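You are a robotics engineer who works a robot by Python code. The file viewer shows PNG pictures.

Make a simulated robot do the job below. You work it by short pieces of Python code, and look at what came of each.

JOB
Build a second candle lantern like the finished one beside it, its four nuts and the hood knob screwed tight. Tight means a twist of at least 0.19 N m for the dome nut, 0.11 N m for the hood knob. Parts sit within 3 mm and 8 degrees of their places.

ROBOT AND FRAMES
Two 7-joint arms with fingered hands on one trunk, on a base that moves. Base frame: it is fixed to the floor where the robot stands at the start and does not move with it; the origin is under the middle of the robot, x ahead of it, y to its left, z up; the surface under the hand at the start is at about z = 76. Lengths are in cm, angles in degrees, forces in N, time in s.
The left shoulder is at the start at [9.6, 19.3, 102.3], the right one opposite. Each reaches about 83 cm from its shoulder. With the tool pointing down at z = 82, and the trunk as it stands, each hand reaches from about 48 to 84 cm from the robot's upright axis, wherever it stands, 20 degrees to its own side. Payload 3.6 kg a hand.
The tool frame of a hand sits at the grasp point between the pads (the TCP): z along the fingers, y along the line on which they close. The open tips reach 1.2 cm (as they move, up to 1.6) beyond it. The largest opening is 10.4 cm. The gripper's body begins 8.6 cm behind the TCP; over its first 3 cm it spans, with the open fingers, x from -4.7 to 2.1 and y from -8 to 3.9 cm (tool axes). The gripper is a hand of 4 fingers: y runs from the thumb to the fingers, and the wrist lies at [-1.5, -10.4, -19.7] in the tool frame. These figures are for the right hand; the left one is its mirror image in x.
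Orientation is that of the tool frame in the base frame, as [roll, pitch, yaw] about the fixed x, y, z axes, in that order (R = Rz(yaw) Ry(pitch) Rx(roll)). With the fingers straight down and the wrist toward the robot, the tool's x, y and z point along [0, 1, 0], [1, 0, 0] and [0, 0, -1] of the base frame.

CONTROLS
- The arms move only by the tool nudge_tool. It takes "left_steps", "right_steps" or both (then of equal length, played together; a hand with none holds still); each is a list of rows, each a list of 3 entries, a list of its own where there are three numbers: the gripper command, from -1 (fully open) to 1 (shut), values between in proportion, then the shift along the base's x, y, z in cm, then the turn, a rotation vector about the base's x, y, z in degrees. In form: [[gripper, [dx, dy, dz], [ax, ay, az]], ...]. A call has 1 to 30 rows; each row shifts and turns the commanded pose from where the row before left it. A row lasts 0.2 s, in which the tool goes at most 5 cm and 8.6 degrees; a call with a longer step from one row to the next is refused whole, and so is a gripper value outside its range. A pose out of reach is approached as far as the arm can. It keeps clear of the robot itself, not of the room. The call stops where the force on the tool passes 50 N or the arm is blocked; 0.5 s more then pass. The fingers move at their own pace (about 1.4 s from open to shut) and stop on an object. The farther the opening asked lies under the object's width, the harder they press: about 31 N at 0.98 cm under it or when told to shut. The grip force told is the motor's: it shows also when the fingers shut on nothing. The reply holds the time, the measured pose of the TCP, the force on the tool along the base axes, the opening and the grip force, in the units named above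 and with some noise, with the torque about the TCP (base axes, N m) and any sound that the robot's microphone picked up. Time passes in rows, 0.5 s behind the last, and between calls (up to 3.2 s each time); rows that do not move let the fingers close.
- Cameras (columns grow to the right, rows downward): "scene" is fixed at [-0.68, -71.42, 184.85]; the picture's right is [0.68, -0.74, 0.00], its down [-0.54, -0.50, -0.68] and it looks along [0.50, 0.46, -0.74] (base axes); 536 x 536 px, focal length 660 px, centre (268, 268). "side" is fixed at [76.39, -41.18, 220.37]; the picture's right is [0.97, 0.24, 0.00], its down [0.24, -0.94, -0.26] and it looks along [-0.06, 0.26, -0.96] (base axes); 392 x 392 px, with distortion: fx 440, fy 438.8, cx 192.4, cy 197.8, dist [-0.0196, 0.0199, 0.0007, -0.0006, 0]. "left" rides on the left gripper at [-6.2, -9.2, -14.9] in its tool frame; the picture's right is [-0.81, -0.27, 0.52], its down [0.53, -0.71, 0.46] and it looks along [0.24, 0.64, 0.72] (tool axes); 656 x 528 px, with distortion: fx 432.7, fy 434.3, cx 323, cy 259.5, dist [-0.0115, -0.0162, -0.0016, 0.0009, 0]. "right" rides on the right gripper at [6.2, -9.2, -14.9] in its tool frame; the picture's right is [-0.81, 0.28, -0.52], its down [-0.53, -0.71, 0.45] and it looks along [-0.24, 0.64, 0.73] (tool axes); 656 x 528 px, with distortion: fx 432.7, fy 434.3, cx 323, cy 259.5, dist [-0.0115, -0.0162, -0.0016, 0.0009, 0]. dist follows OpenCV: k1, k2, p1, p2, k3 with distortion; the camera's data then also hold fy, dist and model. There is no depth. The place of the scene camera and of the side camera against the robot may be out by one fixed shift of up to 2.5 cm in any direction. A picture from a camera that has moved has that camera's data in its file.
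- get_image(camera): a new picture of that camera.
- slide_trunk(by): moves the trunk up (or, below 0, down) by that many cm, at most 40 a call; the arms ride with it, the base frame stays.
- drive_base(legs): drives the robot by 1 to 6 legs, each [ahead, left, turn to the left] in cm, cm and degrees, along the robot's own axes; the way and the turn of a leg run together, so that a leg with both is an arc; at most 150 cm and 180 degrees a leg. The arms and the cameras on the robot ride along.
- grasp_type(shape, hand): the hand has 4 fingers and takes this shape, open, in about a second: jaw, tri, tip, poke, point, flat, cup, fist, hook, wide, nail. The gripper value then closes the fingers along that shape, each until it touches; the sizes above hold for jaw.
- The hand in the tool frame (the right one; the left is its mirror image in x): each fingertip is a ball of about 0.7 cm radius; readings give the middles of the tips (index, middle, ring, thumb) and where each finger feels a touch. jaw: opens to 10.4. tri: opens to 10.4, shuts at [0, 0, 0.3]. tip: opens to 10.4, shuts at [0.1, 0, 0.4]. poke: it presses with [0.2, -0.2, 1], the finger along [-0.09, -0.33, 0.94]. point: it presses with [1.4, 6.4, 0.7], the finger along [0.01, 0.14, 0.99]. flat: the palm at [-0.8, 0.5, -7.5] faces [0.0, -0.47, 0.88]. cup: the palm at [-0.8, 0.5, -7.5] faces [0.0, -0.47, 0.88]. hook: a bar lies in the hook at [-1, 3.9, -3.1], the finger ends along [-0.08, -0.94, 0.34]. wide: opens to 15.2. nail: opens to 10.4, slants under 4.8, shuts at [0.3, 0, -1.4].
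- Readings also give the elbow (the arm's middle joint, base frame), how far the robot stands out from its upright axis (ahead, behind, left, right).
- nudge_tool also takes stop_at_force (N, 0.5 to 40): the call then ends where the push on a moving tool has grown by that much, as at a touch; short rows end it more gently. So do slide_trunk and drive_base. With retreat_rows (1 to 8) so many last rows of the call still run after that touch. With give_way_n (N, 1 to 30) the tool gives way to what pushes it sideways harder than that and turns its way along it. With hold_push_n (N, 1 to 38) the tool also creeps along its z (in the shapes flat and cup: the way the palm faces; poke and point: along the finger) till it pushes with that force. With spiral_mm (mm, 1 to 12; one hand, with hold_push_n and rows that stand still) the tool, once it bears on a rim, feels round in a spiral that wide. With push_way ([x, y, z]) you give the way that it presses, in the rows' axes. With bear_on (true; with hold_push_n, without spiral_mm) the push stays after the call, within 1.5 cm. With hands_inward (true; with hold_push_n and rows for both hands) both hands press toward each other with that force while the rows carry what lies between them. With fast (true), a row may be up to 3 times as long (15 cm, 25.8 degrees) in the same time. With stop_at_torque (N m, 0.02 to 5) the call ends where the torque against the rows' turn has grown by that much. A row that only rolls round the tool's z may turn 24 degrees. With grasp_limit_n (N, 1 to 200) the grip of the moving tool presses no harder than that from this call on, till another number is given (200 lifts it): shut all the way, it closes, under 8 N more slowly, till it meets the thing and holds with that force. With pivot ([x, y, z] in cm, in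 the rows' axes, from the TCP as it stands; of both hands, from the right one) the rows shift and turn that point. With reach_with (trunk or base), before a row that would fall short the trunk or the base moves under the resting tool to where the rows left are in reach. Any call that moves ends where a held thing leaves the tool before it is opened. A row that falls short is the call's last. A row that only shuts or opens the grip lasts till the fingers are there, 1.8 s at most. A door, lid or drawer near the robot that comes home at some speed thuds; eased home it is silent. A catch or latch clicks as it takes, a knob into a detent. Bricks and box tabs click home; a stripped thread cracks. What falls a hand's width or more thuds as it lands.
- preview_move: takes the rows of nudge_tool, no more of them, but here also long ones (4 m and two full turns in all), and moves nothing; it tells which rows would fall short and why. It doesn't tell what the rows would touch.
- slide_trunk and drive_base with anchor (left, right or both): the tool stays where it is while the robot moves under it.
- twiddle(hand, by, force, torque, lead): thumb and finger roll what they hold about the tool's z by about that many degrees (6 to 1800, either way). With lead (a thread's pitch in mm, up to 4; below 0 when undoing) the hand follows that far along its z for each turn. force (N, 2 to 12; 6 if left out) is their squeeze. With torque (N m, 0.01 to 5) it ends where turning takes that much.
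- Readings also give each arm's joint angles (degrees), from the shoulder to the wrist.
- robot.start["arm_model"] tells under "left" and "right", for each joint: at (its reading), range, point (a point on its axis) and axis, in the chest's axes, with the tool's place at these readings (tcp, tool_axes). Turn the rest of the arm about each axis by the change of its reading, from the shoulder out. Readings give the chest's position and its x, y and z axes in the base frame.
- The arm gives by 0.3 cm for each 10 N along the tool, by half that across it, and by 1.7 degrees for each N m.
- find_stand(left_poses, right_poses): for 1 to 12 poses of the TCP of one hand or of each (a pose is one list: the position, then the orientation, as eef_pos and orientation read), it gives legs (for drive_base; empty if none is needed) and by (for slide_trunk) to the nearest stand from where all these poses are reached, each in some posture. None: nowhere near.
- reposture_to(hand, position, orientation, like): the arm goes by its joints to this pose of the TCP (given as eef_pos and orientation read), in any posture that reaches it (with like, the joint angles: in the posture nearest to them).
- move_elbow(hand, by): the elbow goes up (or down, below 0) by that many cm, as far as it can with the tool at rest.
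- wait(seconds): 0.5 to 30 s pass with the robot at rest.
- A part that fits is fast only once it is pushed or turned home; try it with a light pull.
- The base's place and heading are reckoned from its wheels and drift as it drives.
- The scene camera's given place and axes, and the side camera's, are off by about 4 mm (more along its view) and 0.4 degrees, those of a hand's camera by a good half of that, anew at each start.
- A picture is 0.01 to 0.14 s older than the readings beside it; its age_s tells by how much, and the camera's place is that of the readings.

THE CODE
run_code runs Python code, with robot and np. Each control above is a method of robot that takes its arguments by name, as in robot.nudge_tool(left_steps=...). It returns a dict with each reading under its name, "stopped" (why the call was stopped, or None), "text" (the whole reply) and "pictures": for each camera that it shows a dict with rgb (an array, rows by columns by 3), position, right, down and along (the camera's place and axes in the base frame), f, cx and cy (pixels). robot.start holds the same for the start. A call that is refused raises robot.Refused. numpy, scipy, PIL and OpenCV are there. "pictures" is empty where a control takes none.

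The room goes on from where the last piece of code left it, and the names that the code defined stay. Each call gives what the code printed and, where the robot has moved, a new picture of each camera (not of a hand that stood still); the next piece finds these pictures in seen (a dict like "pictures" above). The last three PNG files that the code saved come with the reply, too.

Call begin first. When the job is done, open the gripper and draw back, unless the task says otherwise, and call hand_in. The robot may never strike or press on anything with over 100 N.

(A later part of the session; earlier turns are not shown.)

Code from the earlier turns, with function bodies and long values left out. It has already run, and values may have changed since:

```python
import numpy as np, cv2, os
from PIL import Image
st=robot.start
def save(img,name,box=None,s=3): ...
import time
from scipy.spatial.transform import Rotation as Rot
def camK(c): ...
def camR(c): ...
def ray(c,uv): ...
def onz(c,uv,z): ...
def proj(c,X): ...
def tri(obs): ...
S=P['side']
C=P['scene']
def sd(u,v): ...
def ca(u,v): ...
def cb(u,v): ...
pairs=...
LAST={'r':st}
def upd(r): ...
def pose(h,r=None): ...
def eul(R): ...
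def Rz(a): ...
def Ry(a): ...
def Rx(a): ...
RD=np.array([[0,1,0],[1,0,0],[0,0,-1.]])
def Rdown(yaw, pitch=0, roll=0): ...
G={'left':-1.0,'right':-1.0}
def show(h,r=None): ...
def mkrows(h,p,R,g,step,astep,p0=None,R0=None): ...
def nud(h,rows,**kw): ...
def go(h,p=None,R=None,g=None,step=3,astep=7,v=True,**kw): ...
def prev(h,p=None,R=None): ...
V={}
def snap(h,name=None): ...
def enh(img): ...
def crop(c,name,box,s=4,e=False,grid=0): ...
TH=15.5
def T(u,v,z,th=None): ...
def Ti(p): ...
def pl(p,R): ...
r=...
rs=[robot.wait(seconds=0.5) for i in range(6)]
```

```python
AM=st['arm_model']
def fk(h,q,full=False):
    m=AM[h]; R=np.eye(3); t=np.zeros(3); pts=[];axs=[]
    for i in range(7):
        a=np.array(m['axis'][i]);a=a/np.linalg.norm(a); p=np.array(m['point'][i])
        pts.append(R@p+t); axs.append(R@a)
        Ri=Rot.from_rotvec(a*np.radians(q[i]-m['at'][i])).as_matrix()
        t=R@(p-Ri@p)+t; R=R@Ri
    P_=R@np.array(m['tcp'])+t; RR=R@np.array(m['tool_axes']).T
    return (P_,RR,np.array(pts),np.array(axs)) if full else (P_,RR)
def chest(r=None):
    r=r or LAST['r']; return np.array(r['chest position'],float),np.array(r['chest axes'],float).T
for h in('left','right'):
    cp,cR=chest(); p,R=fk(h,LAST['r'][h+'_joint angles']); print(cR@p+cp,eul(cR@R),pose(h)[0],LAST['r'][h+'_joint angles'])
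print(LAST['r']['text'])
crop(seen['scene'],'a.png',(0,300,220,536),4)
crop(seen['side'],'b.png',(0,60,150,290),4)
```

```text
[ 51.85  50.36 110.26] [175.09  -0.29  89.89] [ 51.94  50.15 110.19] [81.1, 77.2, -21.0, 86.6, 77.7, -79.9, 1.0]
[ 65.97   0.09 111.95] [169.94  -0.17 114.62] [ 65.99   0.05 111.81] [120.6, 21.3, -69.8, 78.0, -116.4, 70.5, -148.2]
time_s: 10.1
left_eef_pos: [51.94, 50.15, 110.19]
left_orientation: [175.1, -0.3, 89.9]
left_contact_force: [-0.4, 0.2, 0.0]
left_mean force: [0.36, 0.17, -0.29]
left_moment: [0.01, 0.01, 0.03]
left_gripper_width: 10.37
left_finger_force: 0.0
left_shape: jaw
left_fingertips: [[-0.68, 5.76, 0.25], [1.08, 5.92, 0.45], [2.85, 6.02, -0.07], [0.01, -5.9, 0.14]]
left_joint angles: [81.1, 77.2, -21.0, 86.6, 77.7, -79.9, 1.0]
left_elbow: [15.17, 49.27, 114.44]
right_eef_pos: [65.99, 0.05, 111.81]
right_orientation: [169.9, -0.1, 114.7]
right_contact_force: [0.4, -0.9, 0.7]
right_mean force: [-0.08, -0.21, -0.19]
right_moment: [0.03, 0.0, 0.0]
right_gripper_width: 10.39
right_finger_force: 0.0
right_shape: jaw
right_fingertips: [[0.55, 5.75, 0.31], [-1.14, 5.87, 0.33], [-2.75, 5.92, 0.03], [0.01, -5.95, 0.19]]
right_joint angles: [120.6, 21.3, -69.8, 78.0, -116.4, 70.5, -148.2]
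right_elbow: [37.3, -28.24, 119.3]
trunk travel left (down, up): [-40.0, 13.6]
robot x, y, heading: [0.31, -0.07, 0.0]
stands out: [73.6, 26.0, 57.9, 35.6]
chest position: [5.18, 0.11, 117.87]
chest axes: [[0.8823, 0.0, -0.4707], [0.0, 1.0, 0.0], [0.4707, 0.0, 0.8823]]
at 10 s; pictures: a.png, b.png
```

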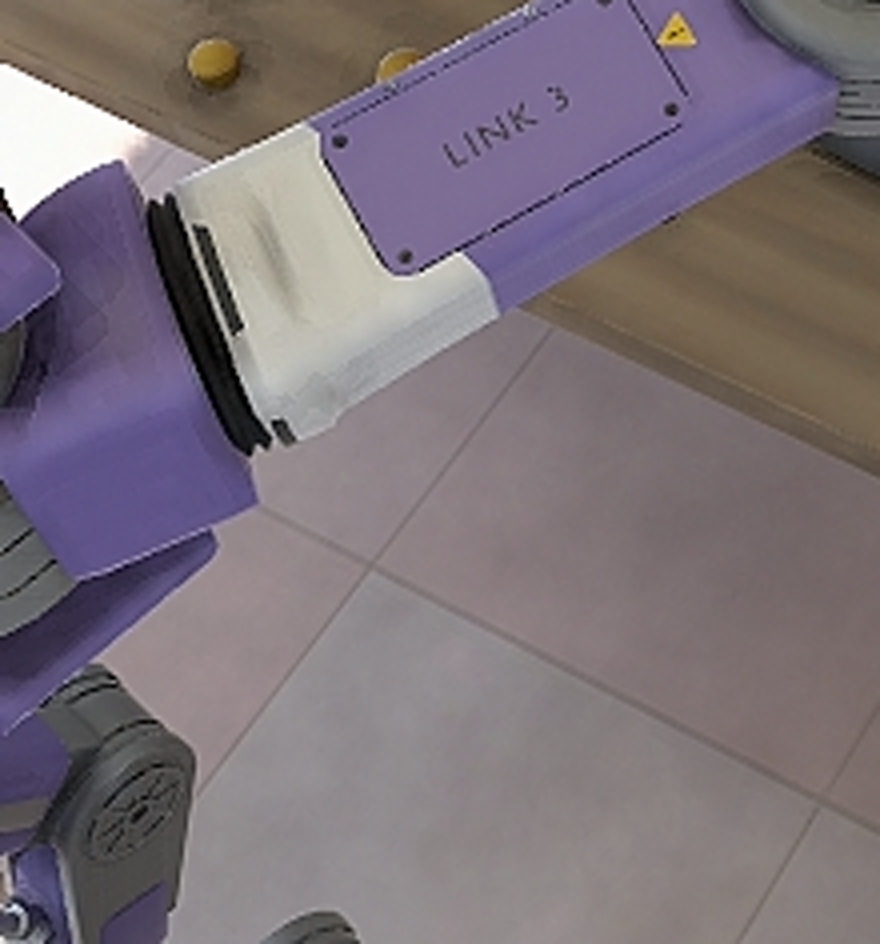

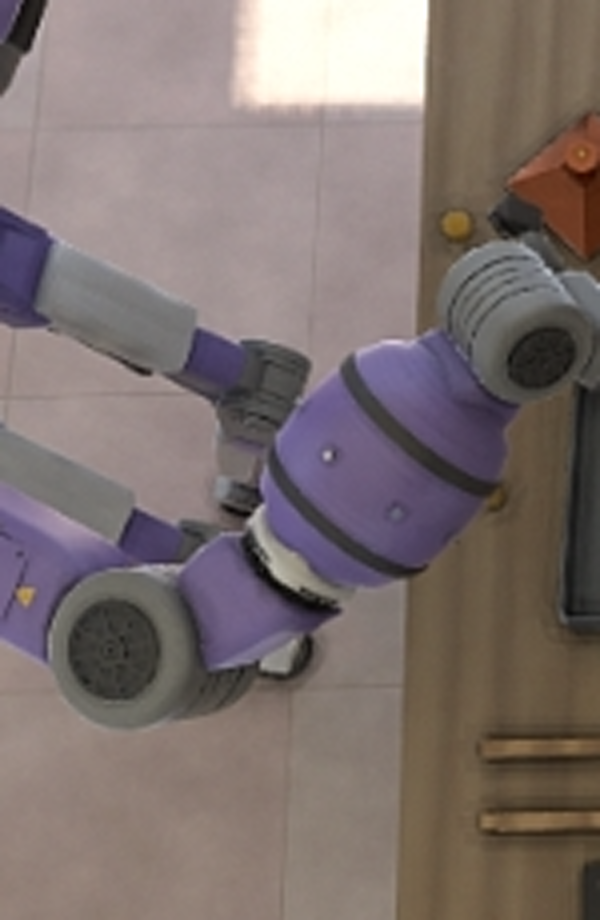

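```python
from scipy.optimize import least_squares
def ik1(h,p,R,q0,it=60,margin=3):
    lo=np.array(AM[h]['range'])[:,0]+margin; hi=np.array(AM[h]['range'])[:,1]-margin
    q=np.clip(np.array(q0,float),lo,hi)
    for k in range(it):
        P_,RR,pts,axs=fk(h,q,True)
        e=np.r_[(p-P_)/20,Rot.from_matrix(R@RR.T).as_rotvec()]
        if np.linalg.norm(e)<2e-3: return q,True
        J=np.vstack([np.cross(axs,P_-pts).T/20,axs.T])
        w=np.ones(7)
        for _ in range(3):
            Jw=J*w; dq=w*(Jw.T@np.linalg.solve(Jw@Jw.T+0.004*np.eye(6),e))
            bad=((q<=lo+1e-6)&(dq<0))|((q>=hi-1e-6)&(dq>0))
            if not bad.any(): break
            w[bad]=0
        dq=np.degrees(dq); m=np.abs(dq).max()
        if m>20: dq*=20/m
        q=np.clip(q+dq,lo,hi)
    return q,False
rng=np.random.default_rng(0)
def seeds(h,n):
    r_=np.array(AM[h]['range']); out=[]
    for i in range(n):
        q=rng.uniform(r_[:,0],r_[:,1]); q[0]=rng.uniform(20,140); q[1]=rng.uniform(10,90); q[2]=rng.uniform(-90,30); q[3]=rng.uniform(30,120); out.append(q)
    return out
def ikall(h,p,R,ch=None,n=8,first=False):
    cp,cR=ch or chest(); pc=cR.T@(np.array(p)-cp); Rc=cR.T@R; out=[]
    wr=pc+Rc@np.array([-1.5 if h=='right' else 1.5,-10.4,-19.7]); d=np.linalg.norm(wr-np.array(AM[h]['point'][1]))
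    if d>60.3: return out
    for q0 in seeds(h,n):
        q,ok=ik1(h,pc,Rc,q0,40)
        if ok:
            out.append(q)
            if first: break
    return out
def chest_at(u,v,tr,head=0):
    x=np.interp(tr,[0,15,28.6],[7.65,4.9,1.5]); z=np.interp(tr,[0,15,28.6],[103.4,117.9,131.3]); pit=np.interp(tr,[0,15,28.6],[36.75,28.1,20])
    Rr=Rz(TH+head); return T(u,v,0)+Rr@np.array([x,0,z]),Rr@Ry(pit)
t=time.time()
def yawrange(h,uvz,ch,pitch=0):
    return ''.join('#' if ikall(h,T(*uvz),Rdown(TH+y,pitch),ch,5,True) else '.' for y in range(-135,136,45))
for stand in [(20,-15,15),(20,-15,28),(20,-15,0)]:
    ch=chest_at(*stand); print(stand)
    for n,x in {'BRhi':(87.8,-22.5,113),'BRlo':(87.8,-22.5,92),'BLlo':(87.8,-9,92),'FRlo':(74.2,-22.5,92),'holder':(81,-16,80),'cand3':(39.3,-65.6,82),'cand4':(87.7,-57.7,82),'nut3':(39.6,-15,77),'post':(60,10,92)}.items():
        print('  ',n,yawrange('right',x,ch),yawrange('left',x,ch))
print(time.time()-t)
```

```text
(20, -15, 15)
   BRhi ..###.. ..##...
   BRlo ..###.. ..##...
   BLlo ...##.. ..###..
   FRlo ####### #####..
   holder ..####. .####..
   cand3 ####### .......
   cand4 ..##... .......
   nut3 ####.## ##.####
   post ....### ###..##
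(20, -15, 28)
   BRhi ..###.. ...#...
   BRlo ...#... .......
   BLlo ....... ...#...
   FRlo .#####. .####..
   holder ...##.. ...#...
   cand3 ####### .......
   cand4 ....... .......
   nut3 ####### #######
   post ....##. #######
(20, -15, 0)
   BRhi ...#... .......
   BRlo ..###.. ..##...
   BLlo ...##.. ..###..
   FRlo ####### #####..
   holder .#####. .###.#.
   cand3 #..#### .......
   cand4 .###... .......
   nut3 ###.... ....###
   post ....### ###..#.
15.263581275939941
at 10 s; pictures: none, as the robot has not moved
```

```python
go('right',[54,-22,114],Rdown(0,10)); go('left',[52,30,116],Rdown(0,10))
r=upd(robot.drive_base(legs=[[0,0,15.5],[8,-15,0]],stop_at_force=15)); print(r['text'])
```

```text
right pos [54.17, -21.94, 114.17] ori [169.9, 0.4, 90.3] F [-0.1, 0.5, -0.2] M [-0.02, -0.02, 0.0] w 10.39 gf 0.0 stop None
left pos [51.98, 29.71, 116.25] ori [169.7, -0.1, 90.0] F [-0.1, 0.5, 0.4] M [-0.01, 0.01, -0.01] w 10.37 gf 0.1 stop None
time_s: 21.0
left_eef_pos: [53.74, 30.6, 116.12]
left_orientation: [169.8, 0.0, 105.5]
left_contact_force: [-0.3, 0.5, 0.3]
left_moment: [0.02, -0.02, -0.01]
left_gripper_width: 10.37
left_finger_force: 0.0
left_shape: jaw
left_fingertips: [[-0.68, 5.76, 0.25], [1.08, 5.92, 0.45], [2.85, 6.02, -0.07], [0.01, -5.9, 0.14]]
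left_joint angles: [96.7, 60.0, -27.1, 114.5, 63.5, -98.8, 34.9]
left_elbow: [22.24, 38.31, 113.0]
right_eef_pos: [69.72, -18.75, 114.17]
right_orientation: [169.9, 0.3, 105.9]
right_contact_force: [0.6, 0.5, 0.7]
right_moment: [0.0, 0.0, 0.01]
right_gripper_width: 10.39
right_finger_force: 0.0
right_shape: jaw
right_fingertips: [[0.55, 5.75, 0.31], [-1.14, 5.87, 0.33], [-2.75, 5.92, 0.03], [0.01, -5.95, 0.19]]
right_joint angles: [120.8, 58.9, -64.0, 116.1, -115.0, 87.5, -127.9]
right_elbow: [48.15, -48.22, 118.88]
trunk travel left (down, up): [-40.2, 13.4]
robot x, y, heading: [11.97, -12.17, 15.7]
stands out: [61.3, 26.0, 53.4, 52.0]
chest position: [16.74, -11.0, 117.93]
chest axes: [[0.8497, 0.2381, -0.4705], [-0.2698, 0.9629, 0.0001], [0.4531, 0.1268, 0.8824]]
at 21 s; pictures: scene, right, left, side
```

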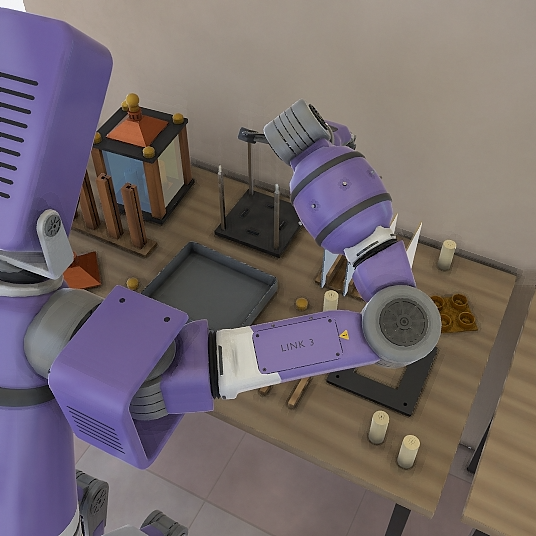

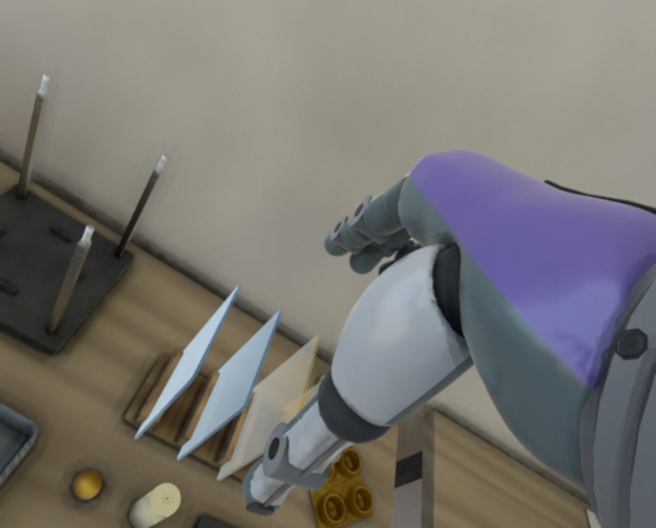

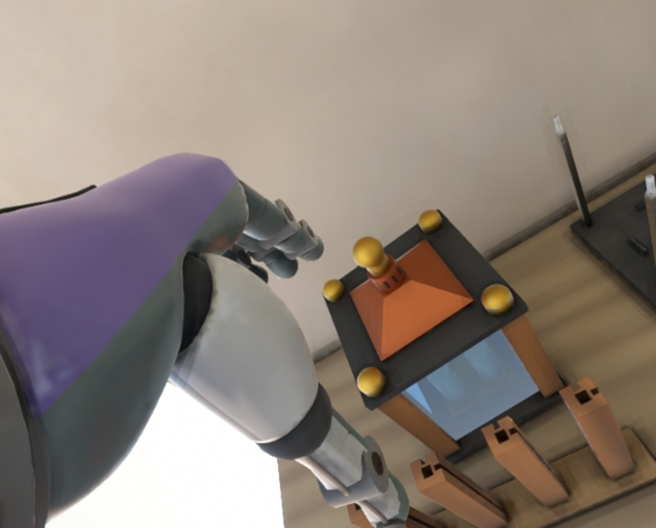

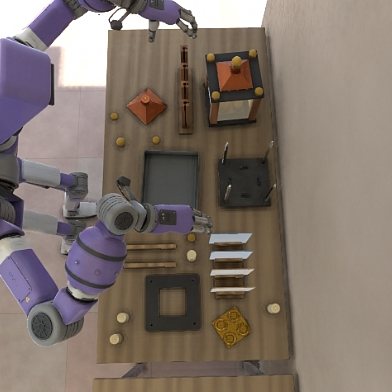

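```python
crop(seen['scene'],'a.png',(0,400,220,536),5,grid=20)
crop(seen['side'],'b.png',(0,130,130,270),7,grid=20)
for a,b in [((78,174),(97,478)),((76,219),(160,514))]:
    X,e=tri([(S,a),(C,b)]);print(Ti(X),e)
```

```text
[18.5  -5.51 51.9 ] [array([1.5, 6.3]), array([-11.2,  -4.8])]
[ 18.19 -22.92  51.85] [array([0.7, 3.6]), array([-6.6, -2.7])]
at 21 s; pictures: a.png, b.png
```

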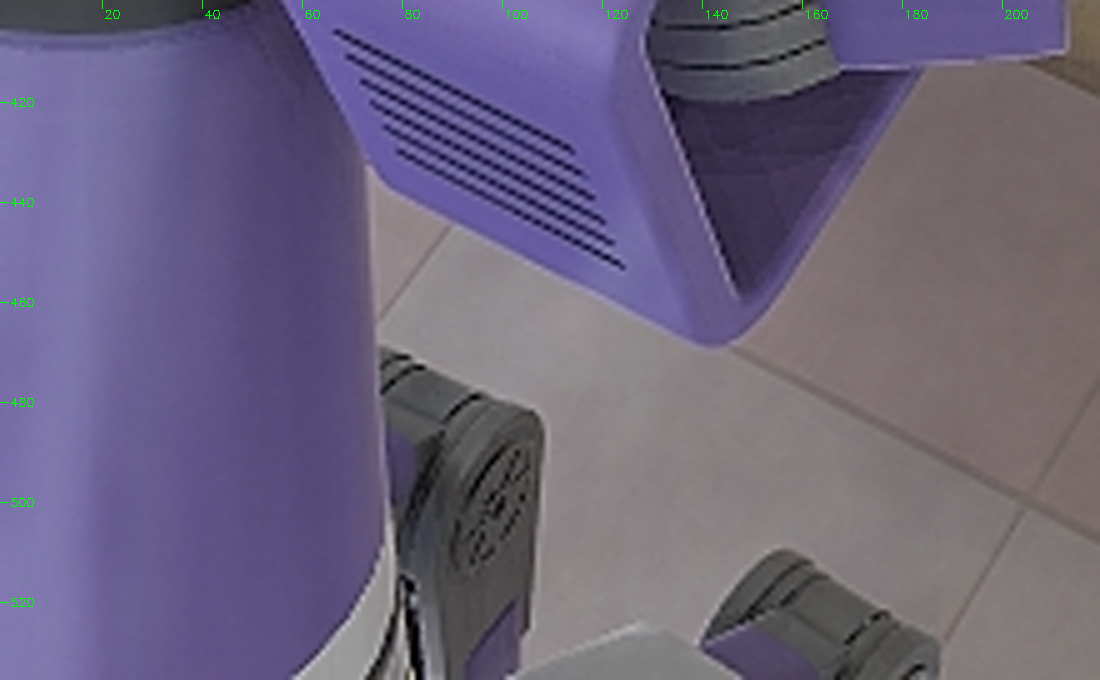

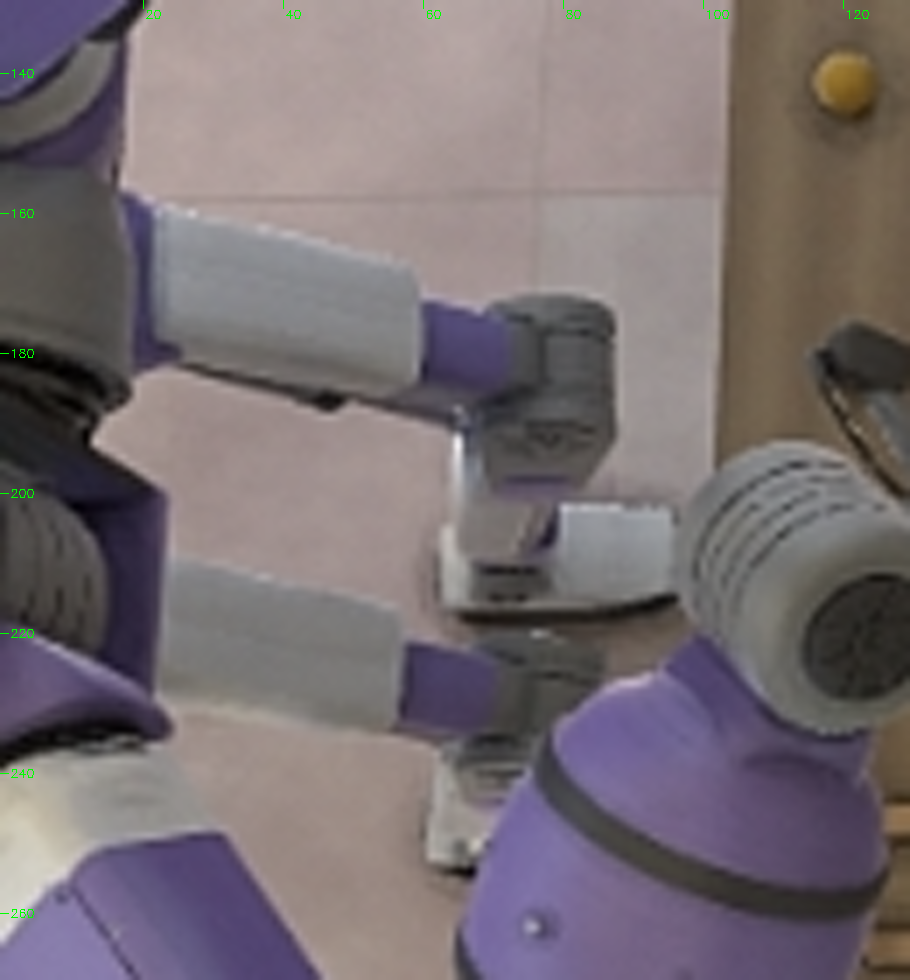

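```python
r=upd(robot.drive_base(legs=[[12.5,0,0]],stop_at_force=10)); print(r['stopped'],r['robot x, y, heading'],r['chest position'],Ti(list(r['robot x, y, heading'][:2])+[0]))
def pT(h): 
    p,R=pose(h); return Ti(p),eul(Rz(-TH)@R)
print(pT('left'),pT('right'))
snap('left','L2');snap('right','R2');
```

```text
None [23.72, -8.6, 15.6] [28.47, -7.41, 117.8] [ 20.56 -14.63   0.  ]
(array([ 72.26,  15.18, 116.19]), array([169.8,   0. ,  90.1])) (array([ 74.57, -36.67, 114.09]), array([169.8,   0.3,  90.6]))
at 24 s; pictures: scene, right, left, side
```

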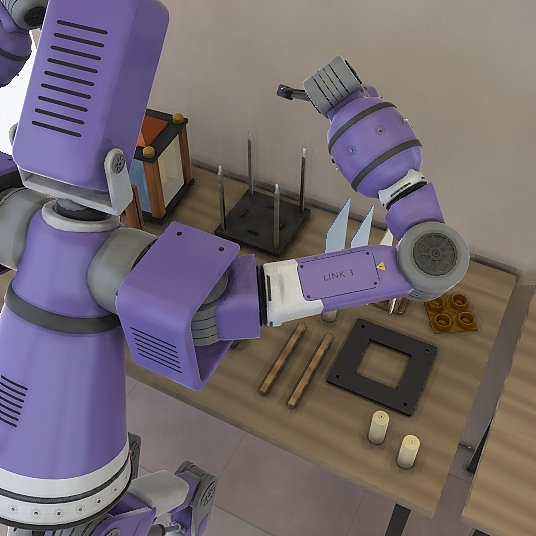

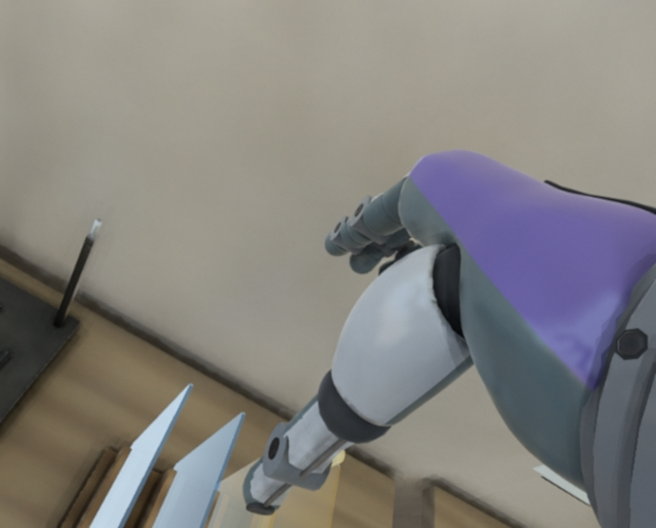

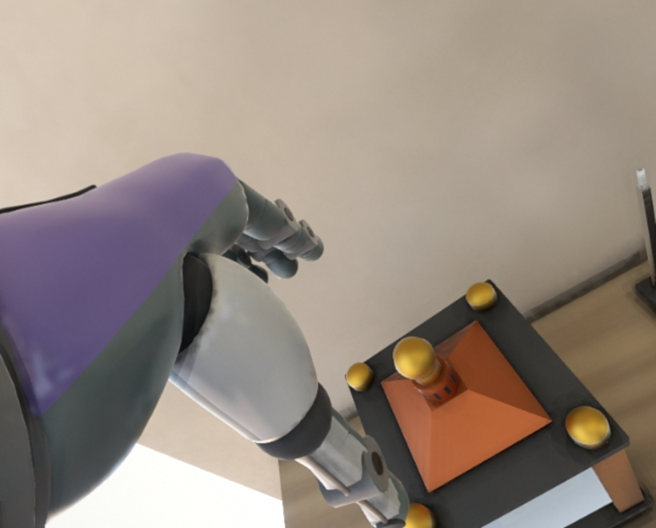

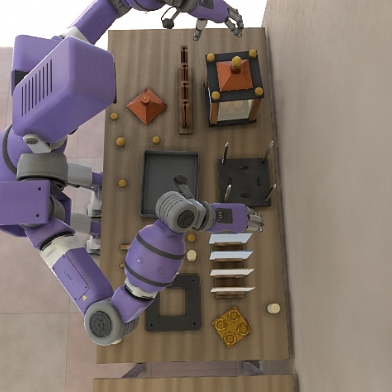

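```python
RT=Rz(TH)
def pose(h,r=None):
    r=r or LAST['r']
    return RT.T@np.array(r[h+'_eef_pos'],float), RT.T@Rot.from_euler('xyz',r[h+'_orientation'],degrees=True).as_matrix()
def ypr(R):
    M=R@RD.T; a=Rot.from_matrix(M).as_euler('xyz',degrees=True); return np.array([a[2],-a[1],a[0]])
def Fo(h,r=None,mean=False):
    r=r or LAST['r']; k=h+'_mean force' if (mean and h+'_mean force' in r) else h+'_contact_force'
    return RT.T@np.array(r[k])
def show(h,r=None):
    r=r or LAST['r']; p,R=pose(h,r)
    print(h[0],'p',p,'ypr',ypr(R).round(1),'F',Fo(h,r,True).round(1),'M',(RT.T@np.array(r[h+'_moment'])).round(2),'w',r[h+'_gripper_width'],'gf',r[h+'_finger_force'],('STOP '+str(r['stopped'])) if r.get('stopped') else '')
def tob(rows): return [[float(g),(RT@np.array(d,float)).tolist(),(RT@np.array(a,float)).tolist()] for g,d,a in rows]
STD=('time_s','left_','right_','trunk travel','robot x','stands out','chest ')
def extra(r):
    L=[l for l in r['text'].split('\n') if not l.startswith(STD) or 'touch' in l]
    if L: print('   >>',' | '.join(L))
def nud(h,rows,**kw):
    r=None
    for k in('push_way','pivot'):
        if k in kw: kw[k]=(RT@np.array(kw[k],float)).tolist()
    for i in range(0,len(rows),30):
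        r=upd(robot.nudge_tool(**{h+'_steps':tob(rows[i:i+30])},**kw))
        G[h]=rows[min(i+29,len(rows)-1)][0]
        if r['stopped']: break
    return r
def prev(h,p=None,R=None,p0=None,R0=None):
    rows=mkrows(h,p,R,G[h],10,20)
    r=robot.preview_move(**{h+'_steps':tob(rows)}); return r['text']
CAL={'left':np.zeros(6),'right':np.zeros(6)}
def totab(c,h):
    d=dict(c); d['h']=h
    d['p0']=RT.T@np.array(c['position']); Rm=camR(c)@RT; U_,_,Vt=np.linalg.svd(Rm); d['R0']=U_@Vt
    return setcal(d)
def setcal(d,cal=None):
    cal=CAL.get(d['h'],np.zeros(6)) if cal is None else cal
    d['position']=d['p0']+d['R0'].T@cal[:3]
    Rm=Rot.from_rotvec(np.radians(cal[3:])).as_matrix()@d['R0']
    d['right'],d['down'],d['along']=Rm
    return d
def snap(h,name=None,n=1):
    cs=[robot.get_image(camera=h)['pictures'][h] for i in range(n)]
    c=totab(cs[-1],h)
    if n>1: c['rgb']=np.mean([x['rgb'] for x in cs],0).round().astype(np.uint8)
    if h in('left','right'): c['tp'],c['tR']=pose(h)
    if name: V[name]=c
    return c
OC={};RC={}
for h in('left','right'):
    c=snap(h); OC[h]=c['tR'].T@(c['p0']-c['tp']); RC[h]=c['R0']@c['tR']; print(OC[h],RC[h])
def lookpose(h,X,R,dist,uv=None):
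    uv=uv or ((170,290) if h=='right' else (476,290))
    d=RC[h].T@np.array([(uv[0]-323)/432.7,(uv[1]-259.5)/434.3,1]); d/=np.linalg.norm(d)
    return np.array(X,float)-R@(d*dist+OC[h])
OBS={'wall':(92.8,200,-200,200,0,300),'table':(32,93,-73,46,70,76),'panes':(67.5,81,-53,-35.5,76,93.6),'fin':(68.5,87.5,5,24,76,97.5),'finknob':(74,81,11,18,76,105.5),
 'posts':(57.5,62,1,27,76,95),'rods':(73.5,88.5,-23.2,-8.3,76,96.8),'c1':(61,64.3,-42.3,-39.2,76,83.6),'c2':(39.7,43,-61,-57.7,76,83.6),'c3':(37.7,41,-67.2,-64,76,83.6),'c4':(86,89.3,-59.4,-56,76,83.6),'hood':(41,55,7,21,76,83)}
def handpts(h,w=None):
    w=LAST['r'][h+'_gripper_width'] if w is None else w
    y=w/2+0.7
    pts=[(0.6,y,0.4,.8),(-1.1,y,.4,.8),(-2.8,y,0,.8),(0,-y,.3,.8),(0.6,max(y+.5,3.2),-2.5,1),(-3.5,max(y+.5,3.2),-2.5,1),(0,-max(y*.9,2.5),-3,1.1),(1,4,-5.5,1.3),(-3.5,4,-5.5,1.3),(0,-4.5,-7,1.5),(-1.2,0,-9.5,3.5),(-1.3,-4,-13,4),(-1.5,-10.4,-19.7,6),(6.2,-9.2,-14.9,2.5)]
    a=np.array(pts,float)
    if h=='left': a[:,0]*=-1
    return a
def clear(h,p,R,w=None,skip=()):
    a=handpts(h,w); X=p+a[:,:3]@R.T; best=(99,'')
    for k,b in OBS.items():
        if k in skip: continue
        lo=np.array(b[0::2]);hi=np.array(b[1::2]); d=(np.linalg.norm(np.maximum(np.maximum(lo-X,X-hi),0),axis=1)-a[:,3]).min()
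        if d<best[0]: best=(round(float(d),1),k)
    return best
def pathclear(h,p,R,skip=(),w=None):
    p0,R0=pose(h); rv=Rot.from_matrix(R@R0.T).as_rotvec()
    return min(clear(h,p0+(p-p0)*t,Rot.from_rotvec(rv*t).as_matrix()@R0,w,skip) for t in np.linspace(0.1,1,15))
def sgo(h,p=None,R=None,g=None,skip=(),minc=1.0,step=3.5,astep=8,**kw):
    p0,R0=pose(h); p=p0 if p is None else np.array(p,float); R=R0 if R is None else R
    c=pathclear(h,p,R,skip)
    if c[0]<minc: raise RuntimeError(f'clearance {c} for {p}')
    t=prev(h,p,R)
    if not t.startswith('every row is in reach'): raise RuntimeError('reach: '+t[:700])
    return go(h,p,R,g,step,astep,**kw)
def settle(t=0.5): return upd(robot.wait(seconds=t))
sgo('left',[55,22,116],Rdown(0,5))
X=[56.3,-55,76.8]
for i,(R,dist) in enumerate([(Rdown(0,0),44),(Rdown(-40,0),40),(Rdown(35,-10),38),(Rdown(0,-15,15),42)]):
    p=lookpose('right',X,R,dist); print(p)
    sgo('right',p,R); settle(); snap('right',f'F{i}',2)
Image.fromarray(np.vstack([np.hstack([V['F0']['rgb'],V['F1']['rgb']]),np.hstack([V['F2']['rgb'],V['F3']['rgb']])])).save('a.png')
```

```text
[ -6.15  -9.24 -14.75] [[-0.81 -0.27  0.52]
 [ 0.53 -0.71  0.46]
 [ 0.24  0.64  0.72]]
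[  6.13  -9.03 -14.85] [[-0.81  0.28 -0.52]
 [-0.53 -0.71  0.45]
 [-0.24  0.64  0.73]]
l p [ 55.18  21.89 115.91] ypr [-0.1  5.4 -0. ] F [ 0.3 -0.3  0.1] M [-0.02  0.05  0.01] w 10.37 gf 0.2 
[ 44.8  -61.32 100.87]
Traceback (most recent call last):
  File "code13", line 87, in <module>
    sgo('right',p,R); settle(); snap('right',f'F{i}',2)
    ~~~^^^^^^^^^^^^^
  File "code13", line 80, in sgo
    if not t.startswith('every row is in reach'): raise RuntimeError('reach: '+t[:700])
                                                  ^^^^^^^^^^^^^^^^^^^^^^^^^^^^^^^^^^^^^
RuntimeError: reach: right hand would fall short: row 5 (row 5: joint 7 at its end (1 is at the shoulder); short by 5.5 cm and 1.0 degrees; another posture of the arm reaches the last pose; with reach_with the robot looks for a place from which the rows are in reach)
right fingertips at the last pose, as now bent (base frame): [[64.9, -44.9, 100.6], [65.5, -46.5, 100.5], [65.9, -48.1, 100.9], [53.8, -48.6, 100.7]]
at 26 s; pictures: scene, left, side
```

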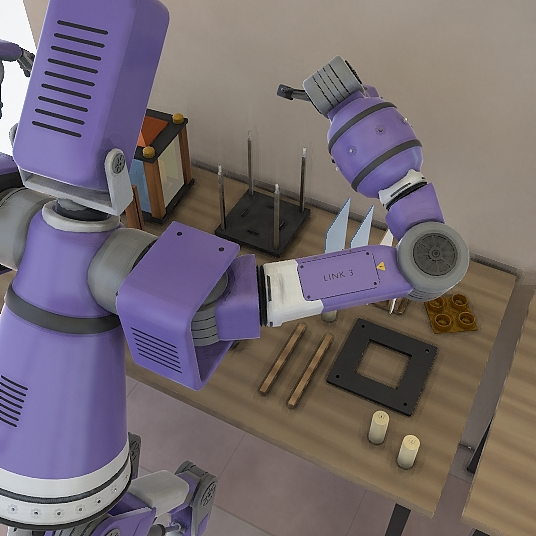

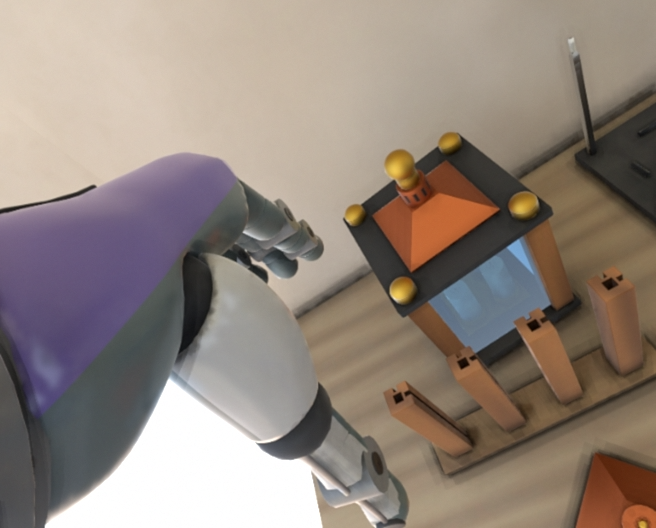

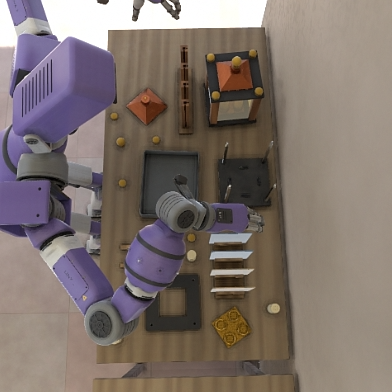

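```python
def chest(r=None):
    r=r or LAST['r']; return RT.T@np.array(r['chest position'],float),RT.T@np.array(r['chest axes'],float).T
def jq(h): return np.array(LAST['r'][h+'_joint angles'])
def repost(h,p,R,like=None):
    kw={} if like is None else {'like':[float(x) for x in like]}
    r=upd(robot.reposture_to(hand=h,position=(RT@np.array(p,float)).tolist(),orientation=eul(RT@R).tolist(),**kw)); show(h); print(jq(h)); extra(r); return r
sgo('right',[66,-42,116],Rdown(0,10)); print(jq('right'))
q=jq('right').copy(); q[4]+=180;q[5]*=-1;q[6]+=180; print(q)
repost('right',[66,-42,116],Rdown(0,10),q)
```

```text
r p [ 66.07 -41.84 116.09] ypr [ 0.1 10.1  0. ] F [-0.1 -0.3  0.2] M [ 0.02  0.01 -0.02] w 10.39 gf 0.0 
[ 122.2   75.6  -56.5  128.4 -103.    89.4 -130. ]
[122.2  75.6 -56.5 128.4  77.  -89.4  50. ]
r p [ 65.97 -41.95 115.96] ypr [-0.1  9.9 -0.1] F [-0.4  0.9  0.2] M [0.03 0.02 0.  ] w 10.4 gf 0.1 
[113.5  74.5 -48.3 129.   75.2 -91.4  49.8]
at 32 s; pictures: scene, right, side
```

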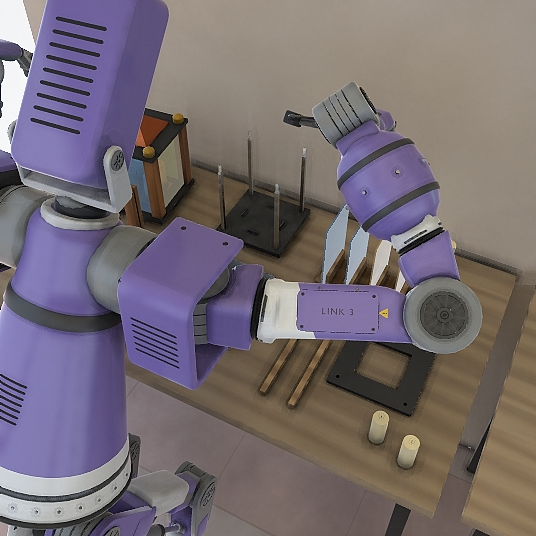

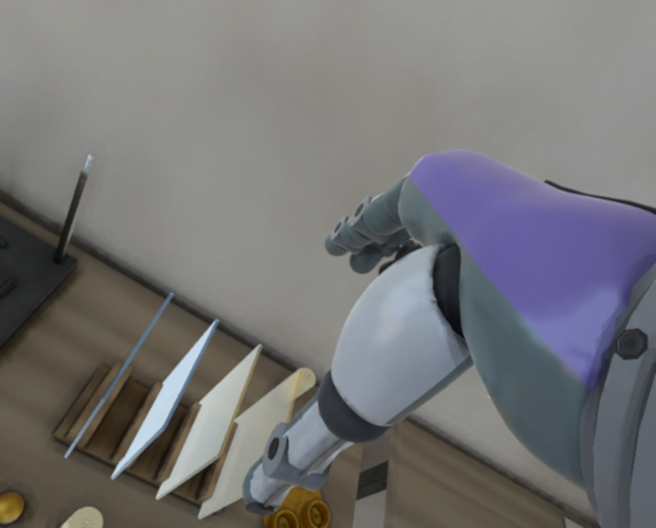

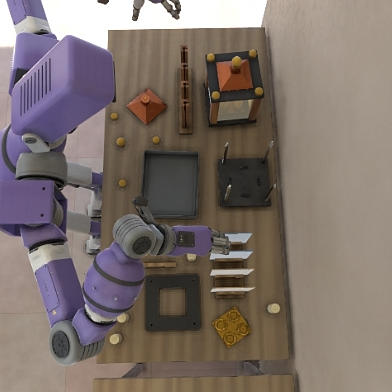

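```python
def mosaic(cs,name='a.png',ncol=2,s=1):
    ims=[(V[c] if isinstance(c,str) else c) for c in cs]; ims=[i['rgb'] if isinstance(i,dict) else i for i in ims]
    while len(ims)%ncol: ims.append(np.zeros_like(ims[0]))
    im=np.vstack([np.hstack(ims[i:i+ncol]) for i in range(0,len(ims),ncol)])
    if s!=1: im=cv2.resize(im,None,fx=s,fy=s,interpolation=cv2.INTER_AREA if s<1 else cv2.INTER_CUBIC)
    Image.fromarray(im).save(name)
X=[56.3,-55,76.8]; got=[]
for i,(R,dist) in enumerate([(Rdown(0,0),42),(Rdown(-45,0),38),(Rdown(-80,-5),36),(Rdown(0,-20,10),40),(Rdown(40,-10),36)]):
    p=lookpose('right',X,R,dist); print(p)
    try:
        sgo('right',p,R); settle(); snap('right',f'F{i}',2); got.append(f'F{i}'); print(jq('right'))
    except RuntimeError as e: print(str(e)[:300])
mosaic(got)
```

```text
[ 45.73 -61.32  99.1 ]
r p [ 45.6  -61.37  99.16] ypr [0.2 0.6 0.2] F [ 0.5  0.2 -0.9] M [-0.02 -0.04 -0.02] w 10.4 gf 0.1 
[112.1 137.6 -84.1 131.7  99.  -51.3  -7.2]
[ 45.69 -53.3   95.57]
reach: right hand would fall short: row 2, 3 (row 2: joint 4 at its end (1 is at the shoulder); short by 2.7 cm and 14.0 degrees; the last pose is in reach with the trunk moved by -25.0 cm; with reach_with the robot looks for a place from which the rows are in reach)
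right fingertips at the last pos
[ 49.02 -49.93  94.41]
reach: right hand would fall short: row 2, 3, 4, 5 (row 2: joint 4 at its end (1 is at the shoulder); short by 1.8 cm and 11.0 degrees; the last pose is in reach with the trunk moved by 10.0 cm; with reach_with the robot looks for a place from which the rows are in reach)
right fingertips at the las
[ 53.79 -64.78  98.07]
r p [ 54.03 -64.86  98.06] ypr [ -0.1 -20.1  10.1] F [0.1 0.5 0. ] M [ 0.01  0.01 -0.02] w 10.4 gf 0.1 
[101.2 105.8 -72.6 101.  104.1 -73.7  -0.2]
[ 56.74 -62.84  94.89]
r p [ 56.61 -62.94  94.96] ypr [ 40.2 -10.2  -0.2] F [-0.5 -0.2  0.1] M [-0.   -0.01 -0.01] w 10.4 gf 0.0 
[104.7 102.9 -80.5 102.  110.8 -65.9 -45.3]
at 39 s; pictures: scene, right, side, a.png
```

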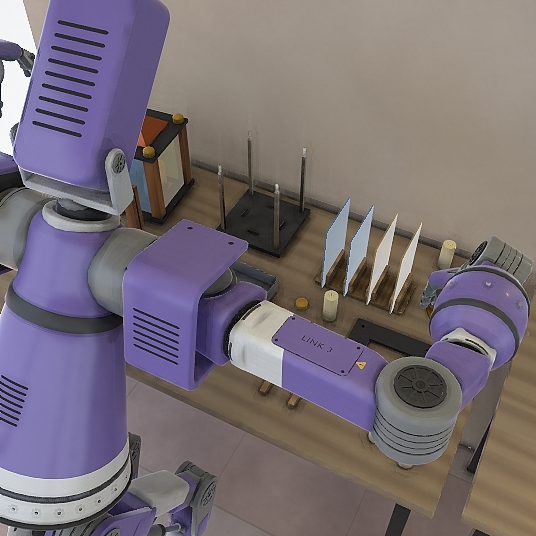

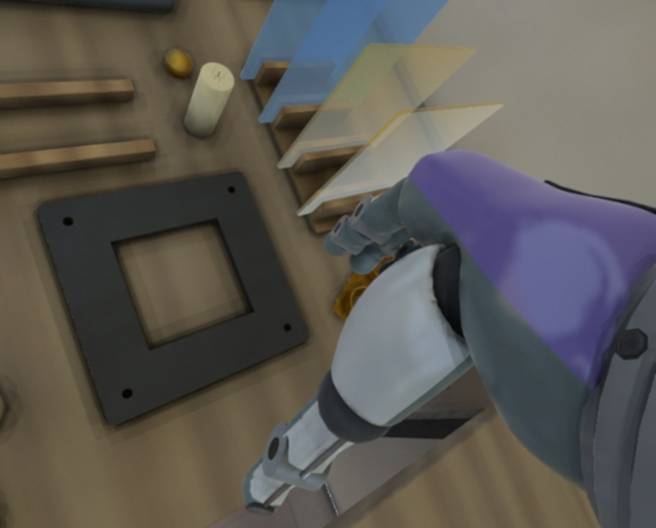

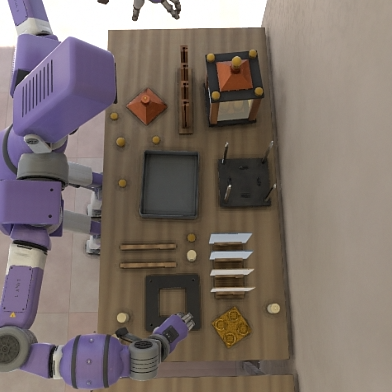

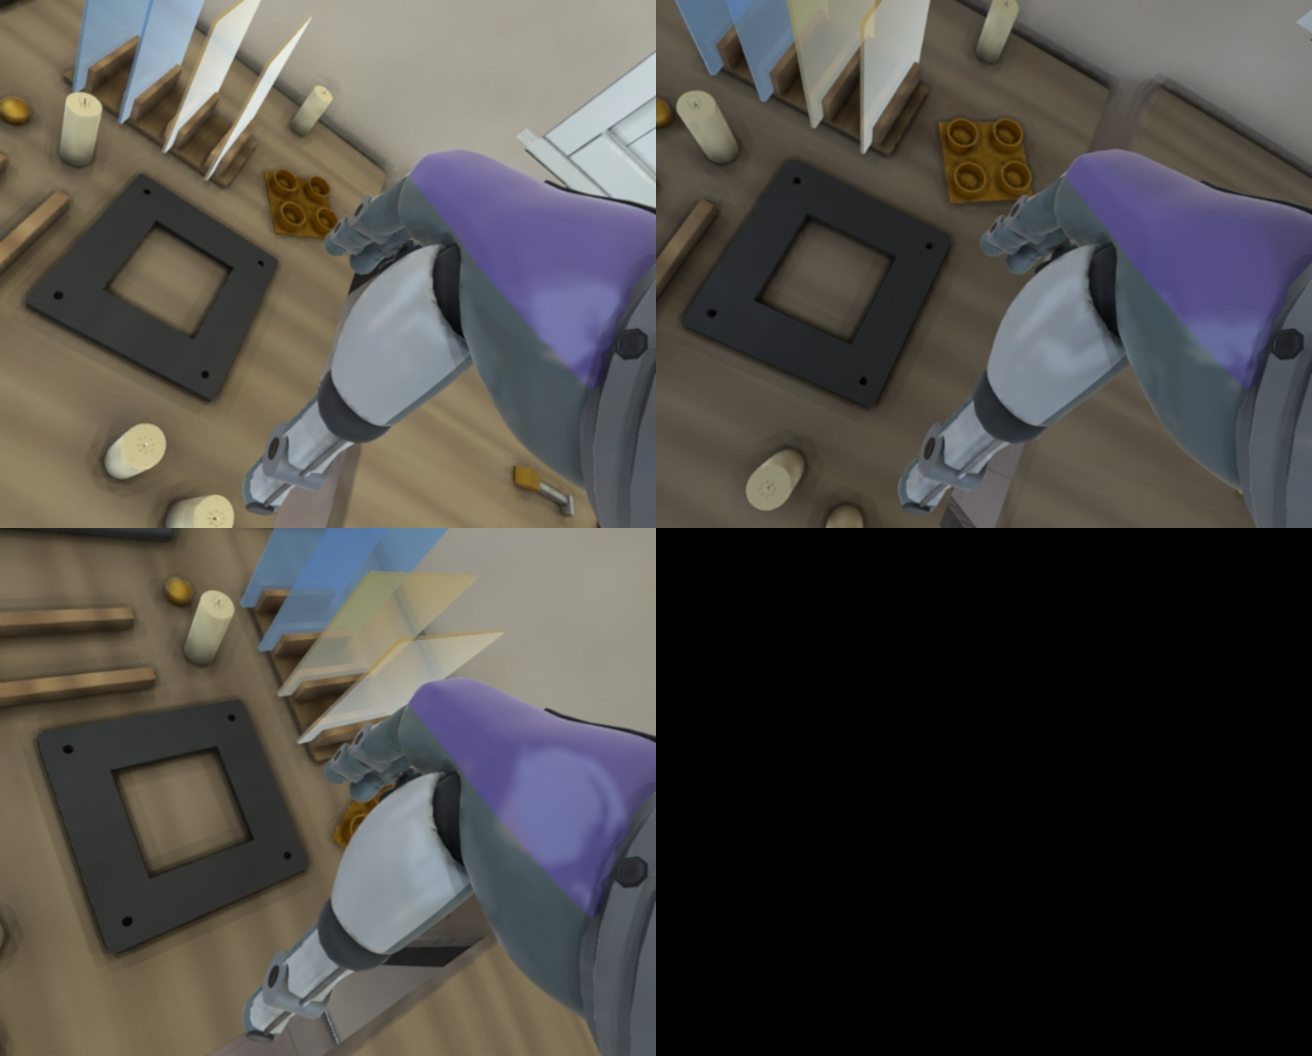

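```python
got=[]
def view(h,name,X,R,dist,uv=None,**kw):
    p=lookpose(h,X,R,dist,uv)
    try:
        sgo(h,p,R,v=False,**kw); settle(); snap(h,name,2); got.append(name); print(name,pose(h)[0],jq(h)); return True
    except RuntimeError as e: print(name,'FAIL',p,str(e)[:200]); return False
view('right','F5',X,Rdown(75,-10),36)
view('right','F6',X,Rdown(30,-25),48)
view('right','F7',X,Rdown(-30,-30),42,(170,330))
view('right','F8',X,Rdown(-70,-25),42)
H=[76,-64,77]
view('right','H0',H,Rdown(-40,-20),40,(200,240))
view('right','H1',H,Rdown(0,-20,-10),39,(200,240))
mosaic(got,ncol=3,s=0.8)
```

```text
F5 [ 61.24 -61.02  94.84] [104.5  87.1 -77.1  86.8 115.7 -82.7 -77.1]
F6 [ 58.96 -60.67 107.51] [ 115.4   86.   -63.1   96.7   96.6 -102.5  -16.8]
F7 [ 58.74 -61.46 101.06] [106.   90.3 -66.1 100.2  87.7 -96.   39.3]
F8 [ 50.2  -56.82 101.55] [106.5 107.8 -66.  128.6  88.9 -98.   90.7]
H0 [ 66.3  -64.72  98.55] [101.2  82.3 -63.9  90.4  75.1 -87.8  46.9]
H1 [ 69.63 -67.47  98.48] [106.9  75.2 -67.8  77.6  76.7 -83.2  -3.6]
at 51 s; pictures: scene, right, side, a.png
```

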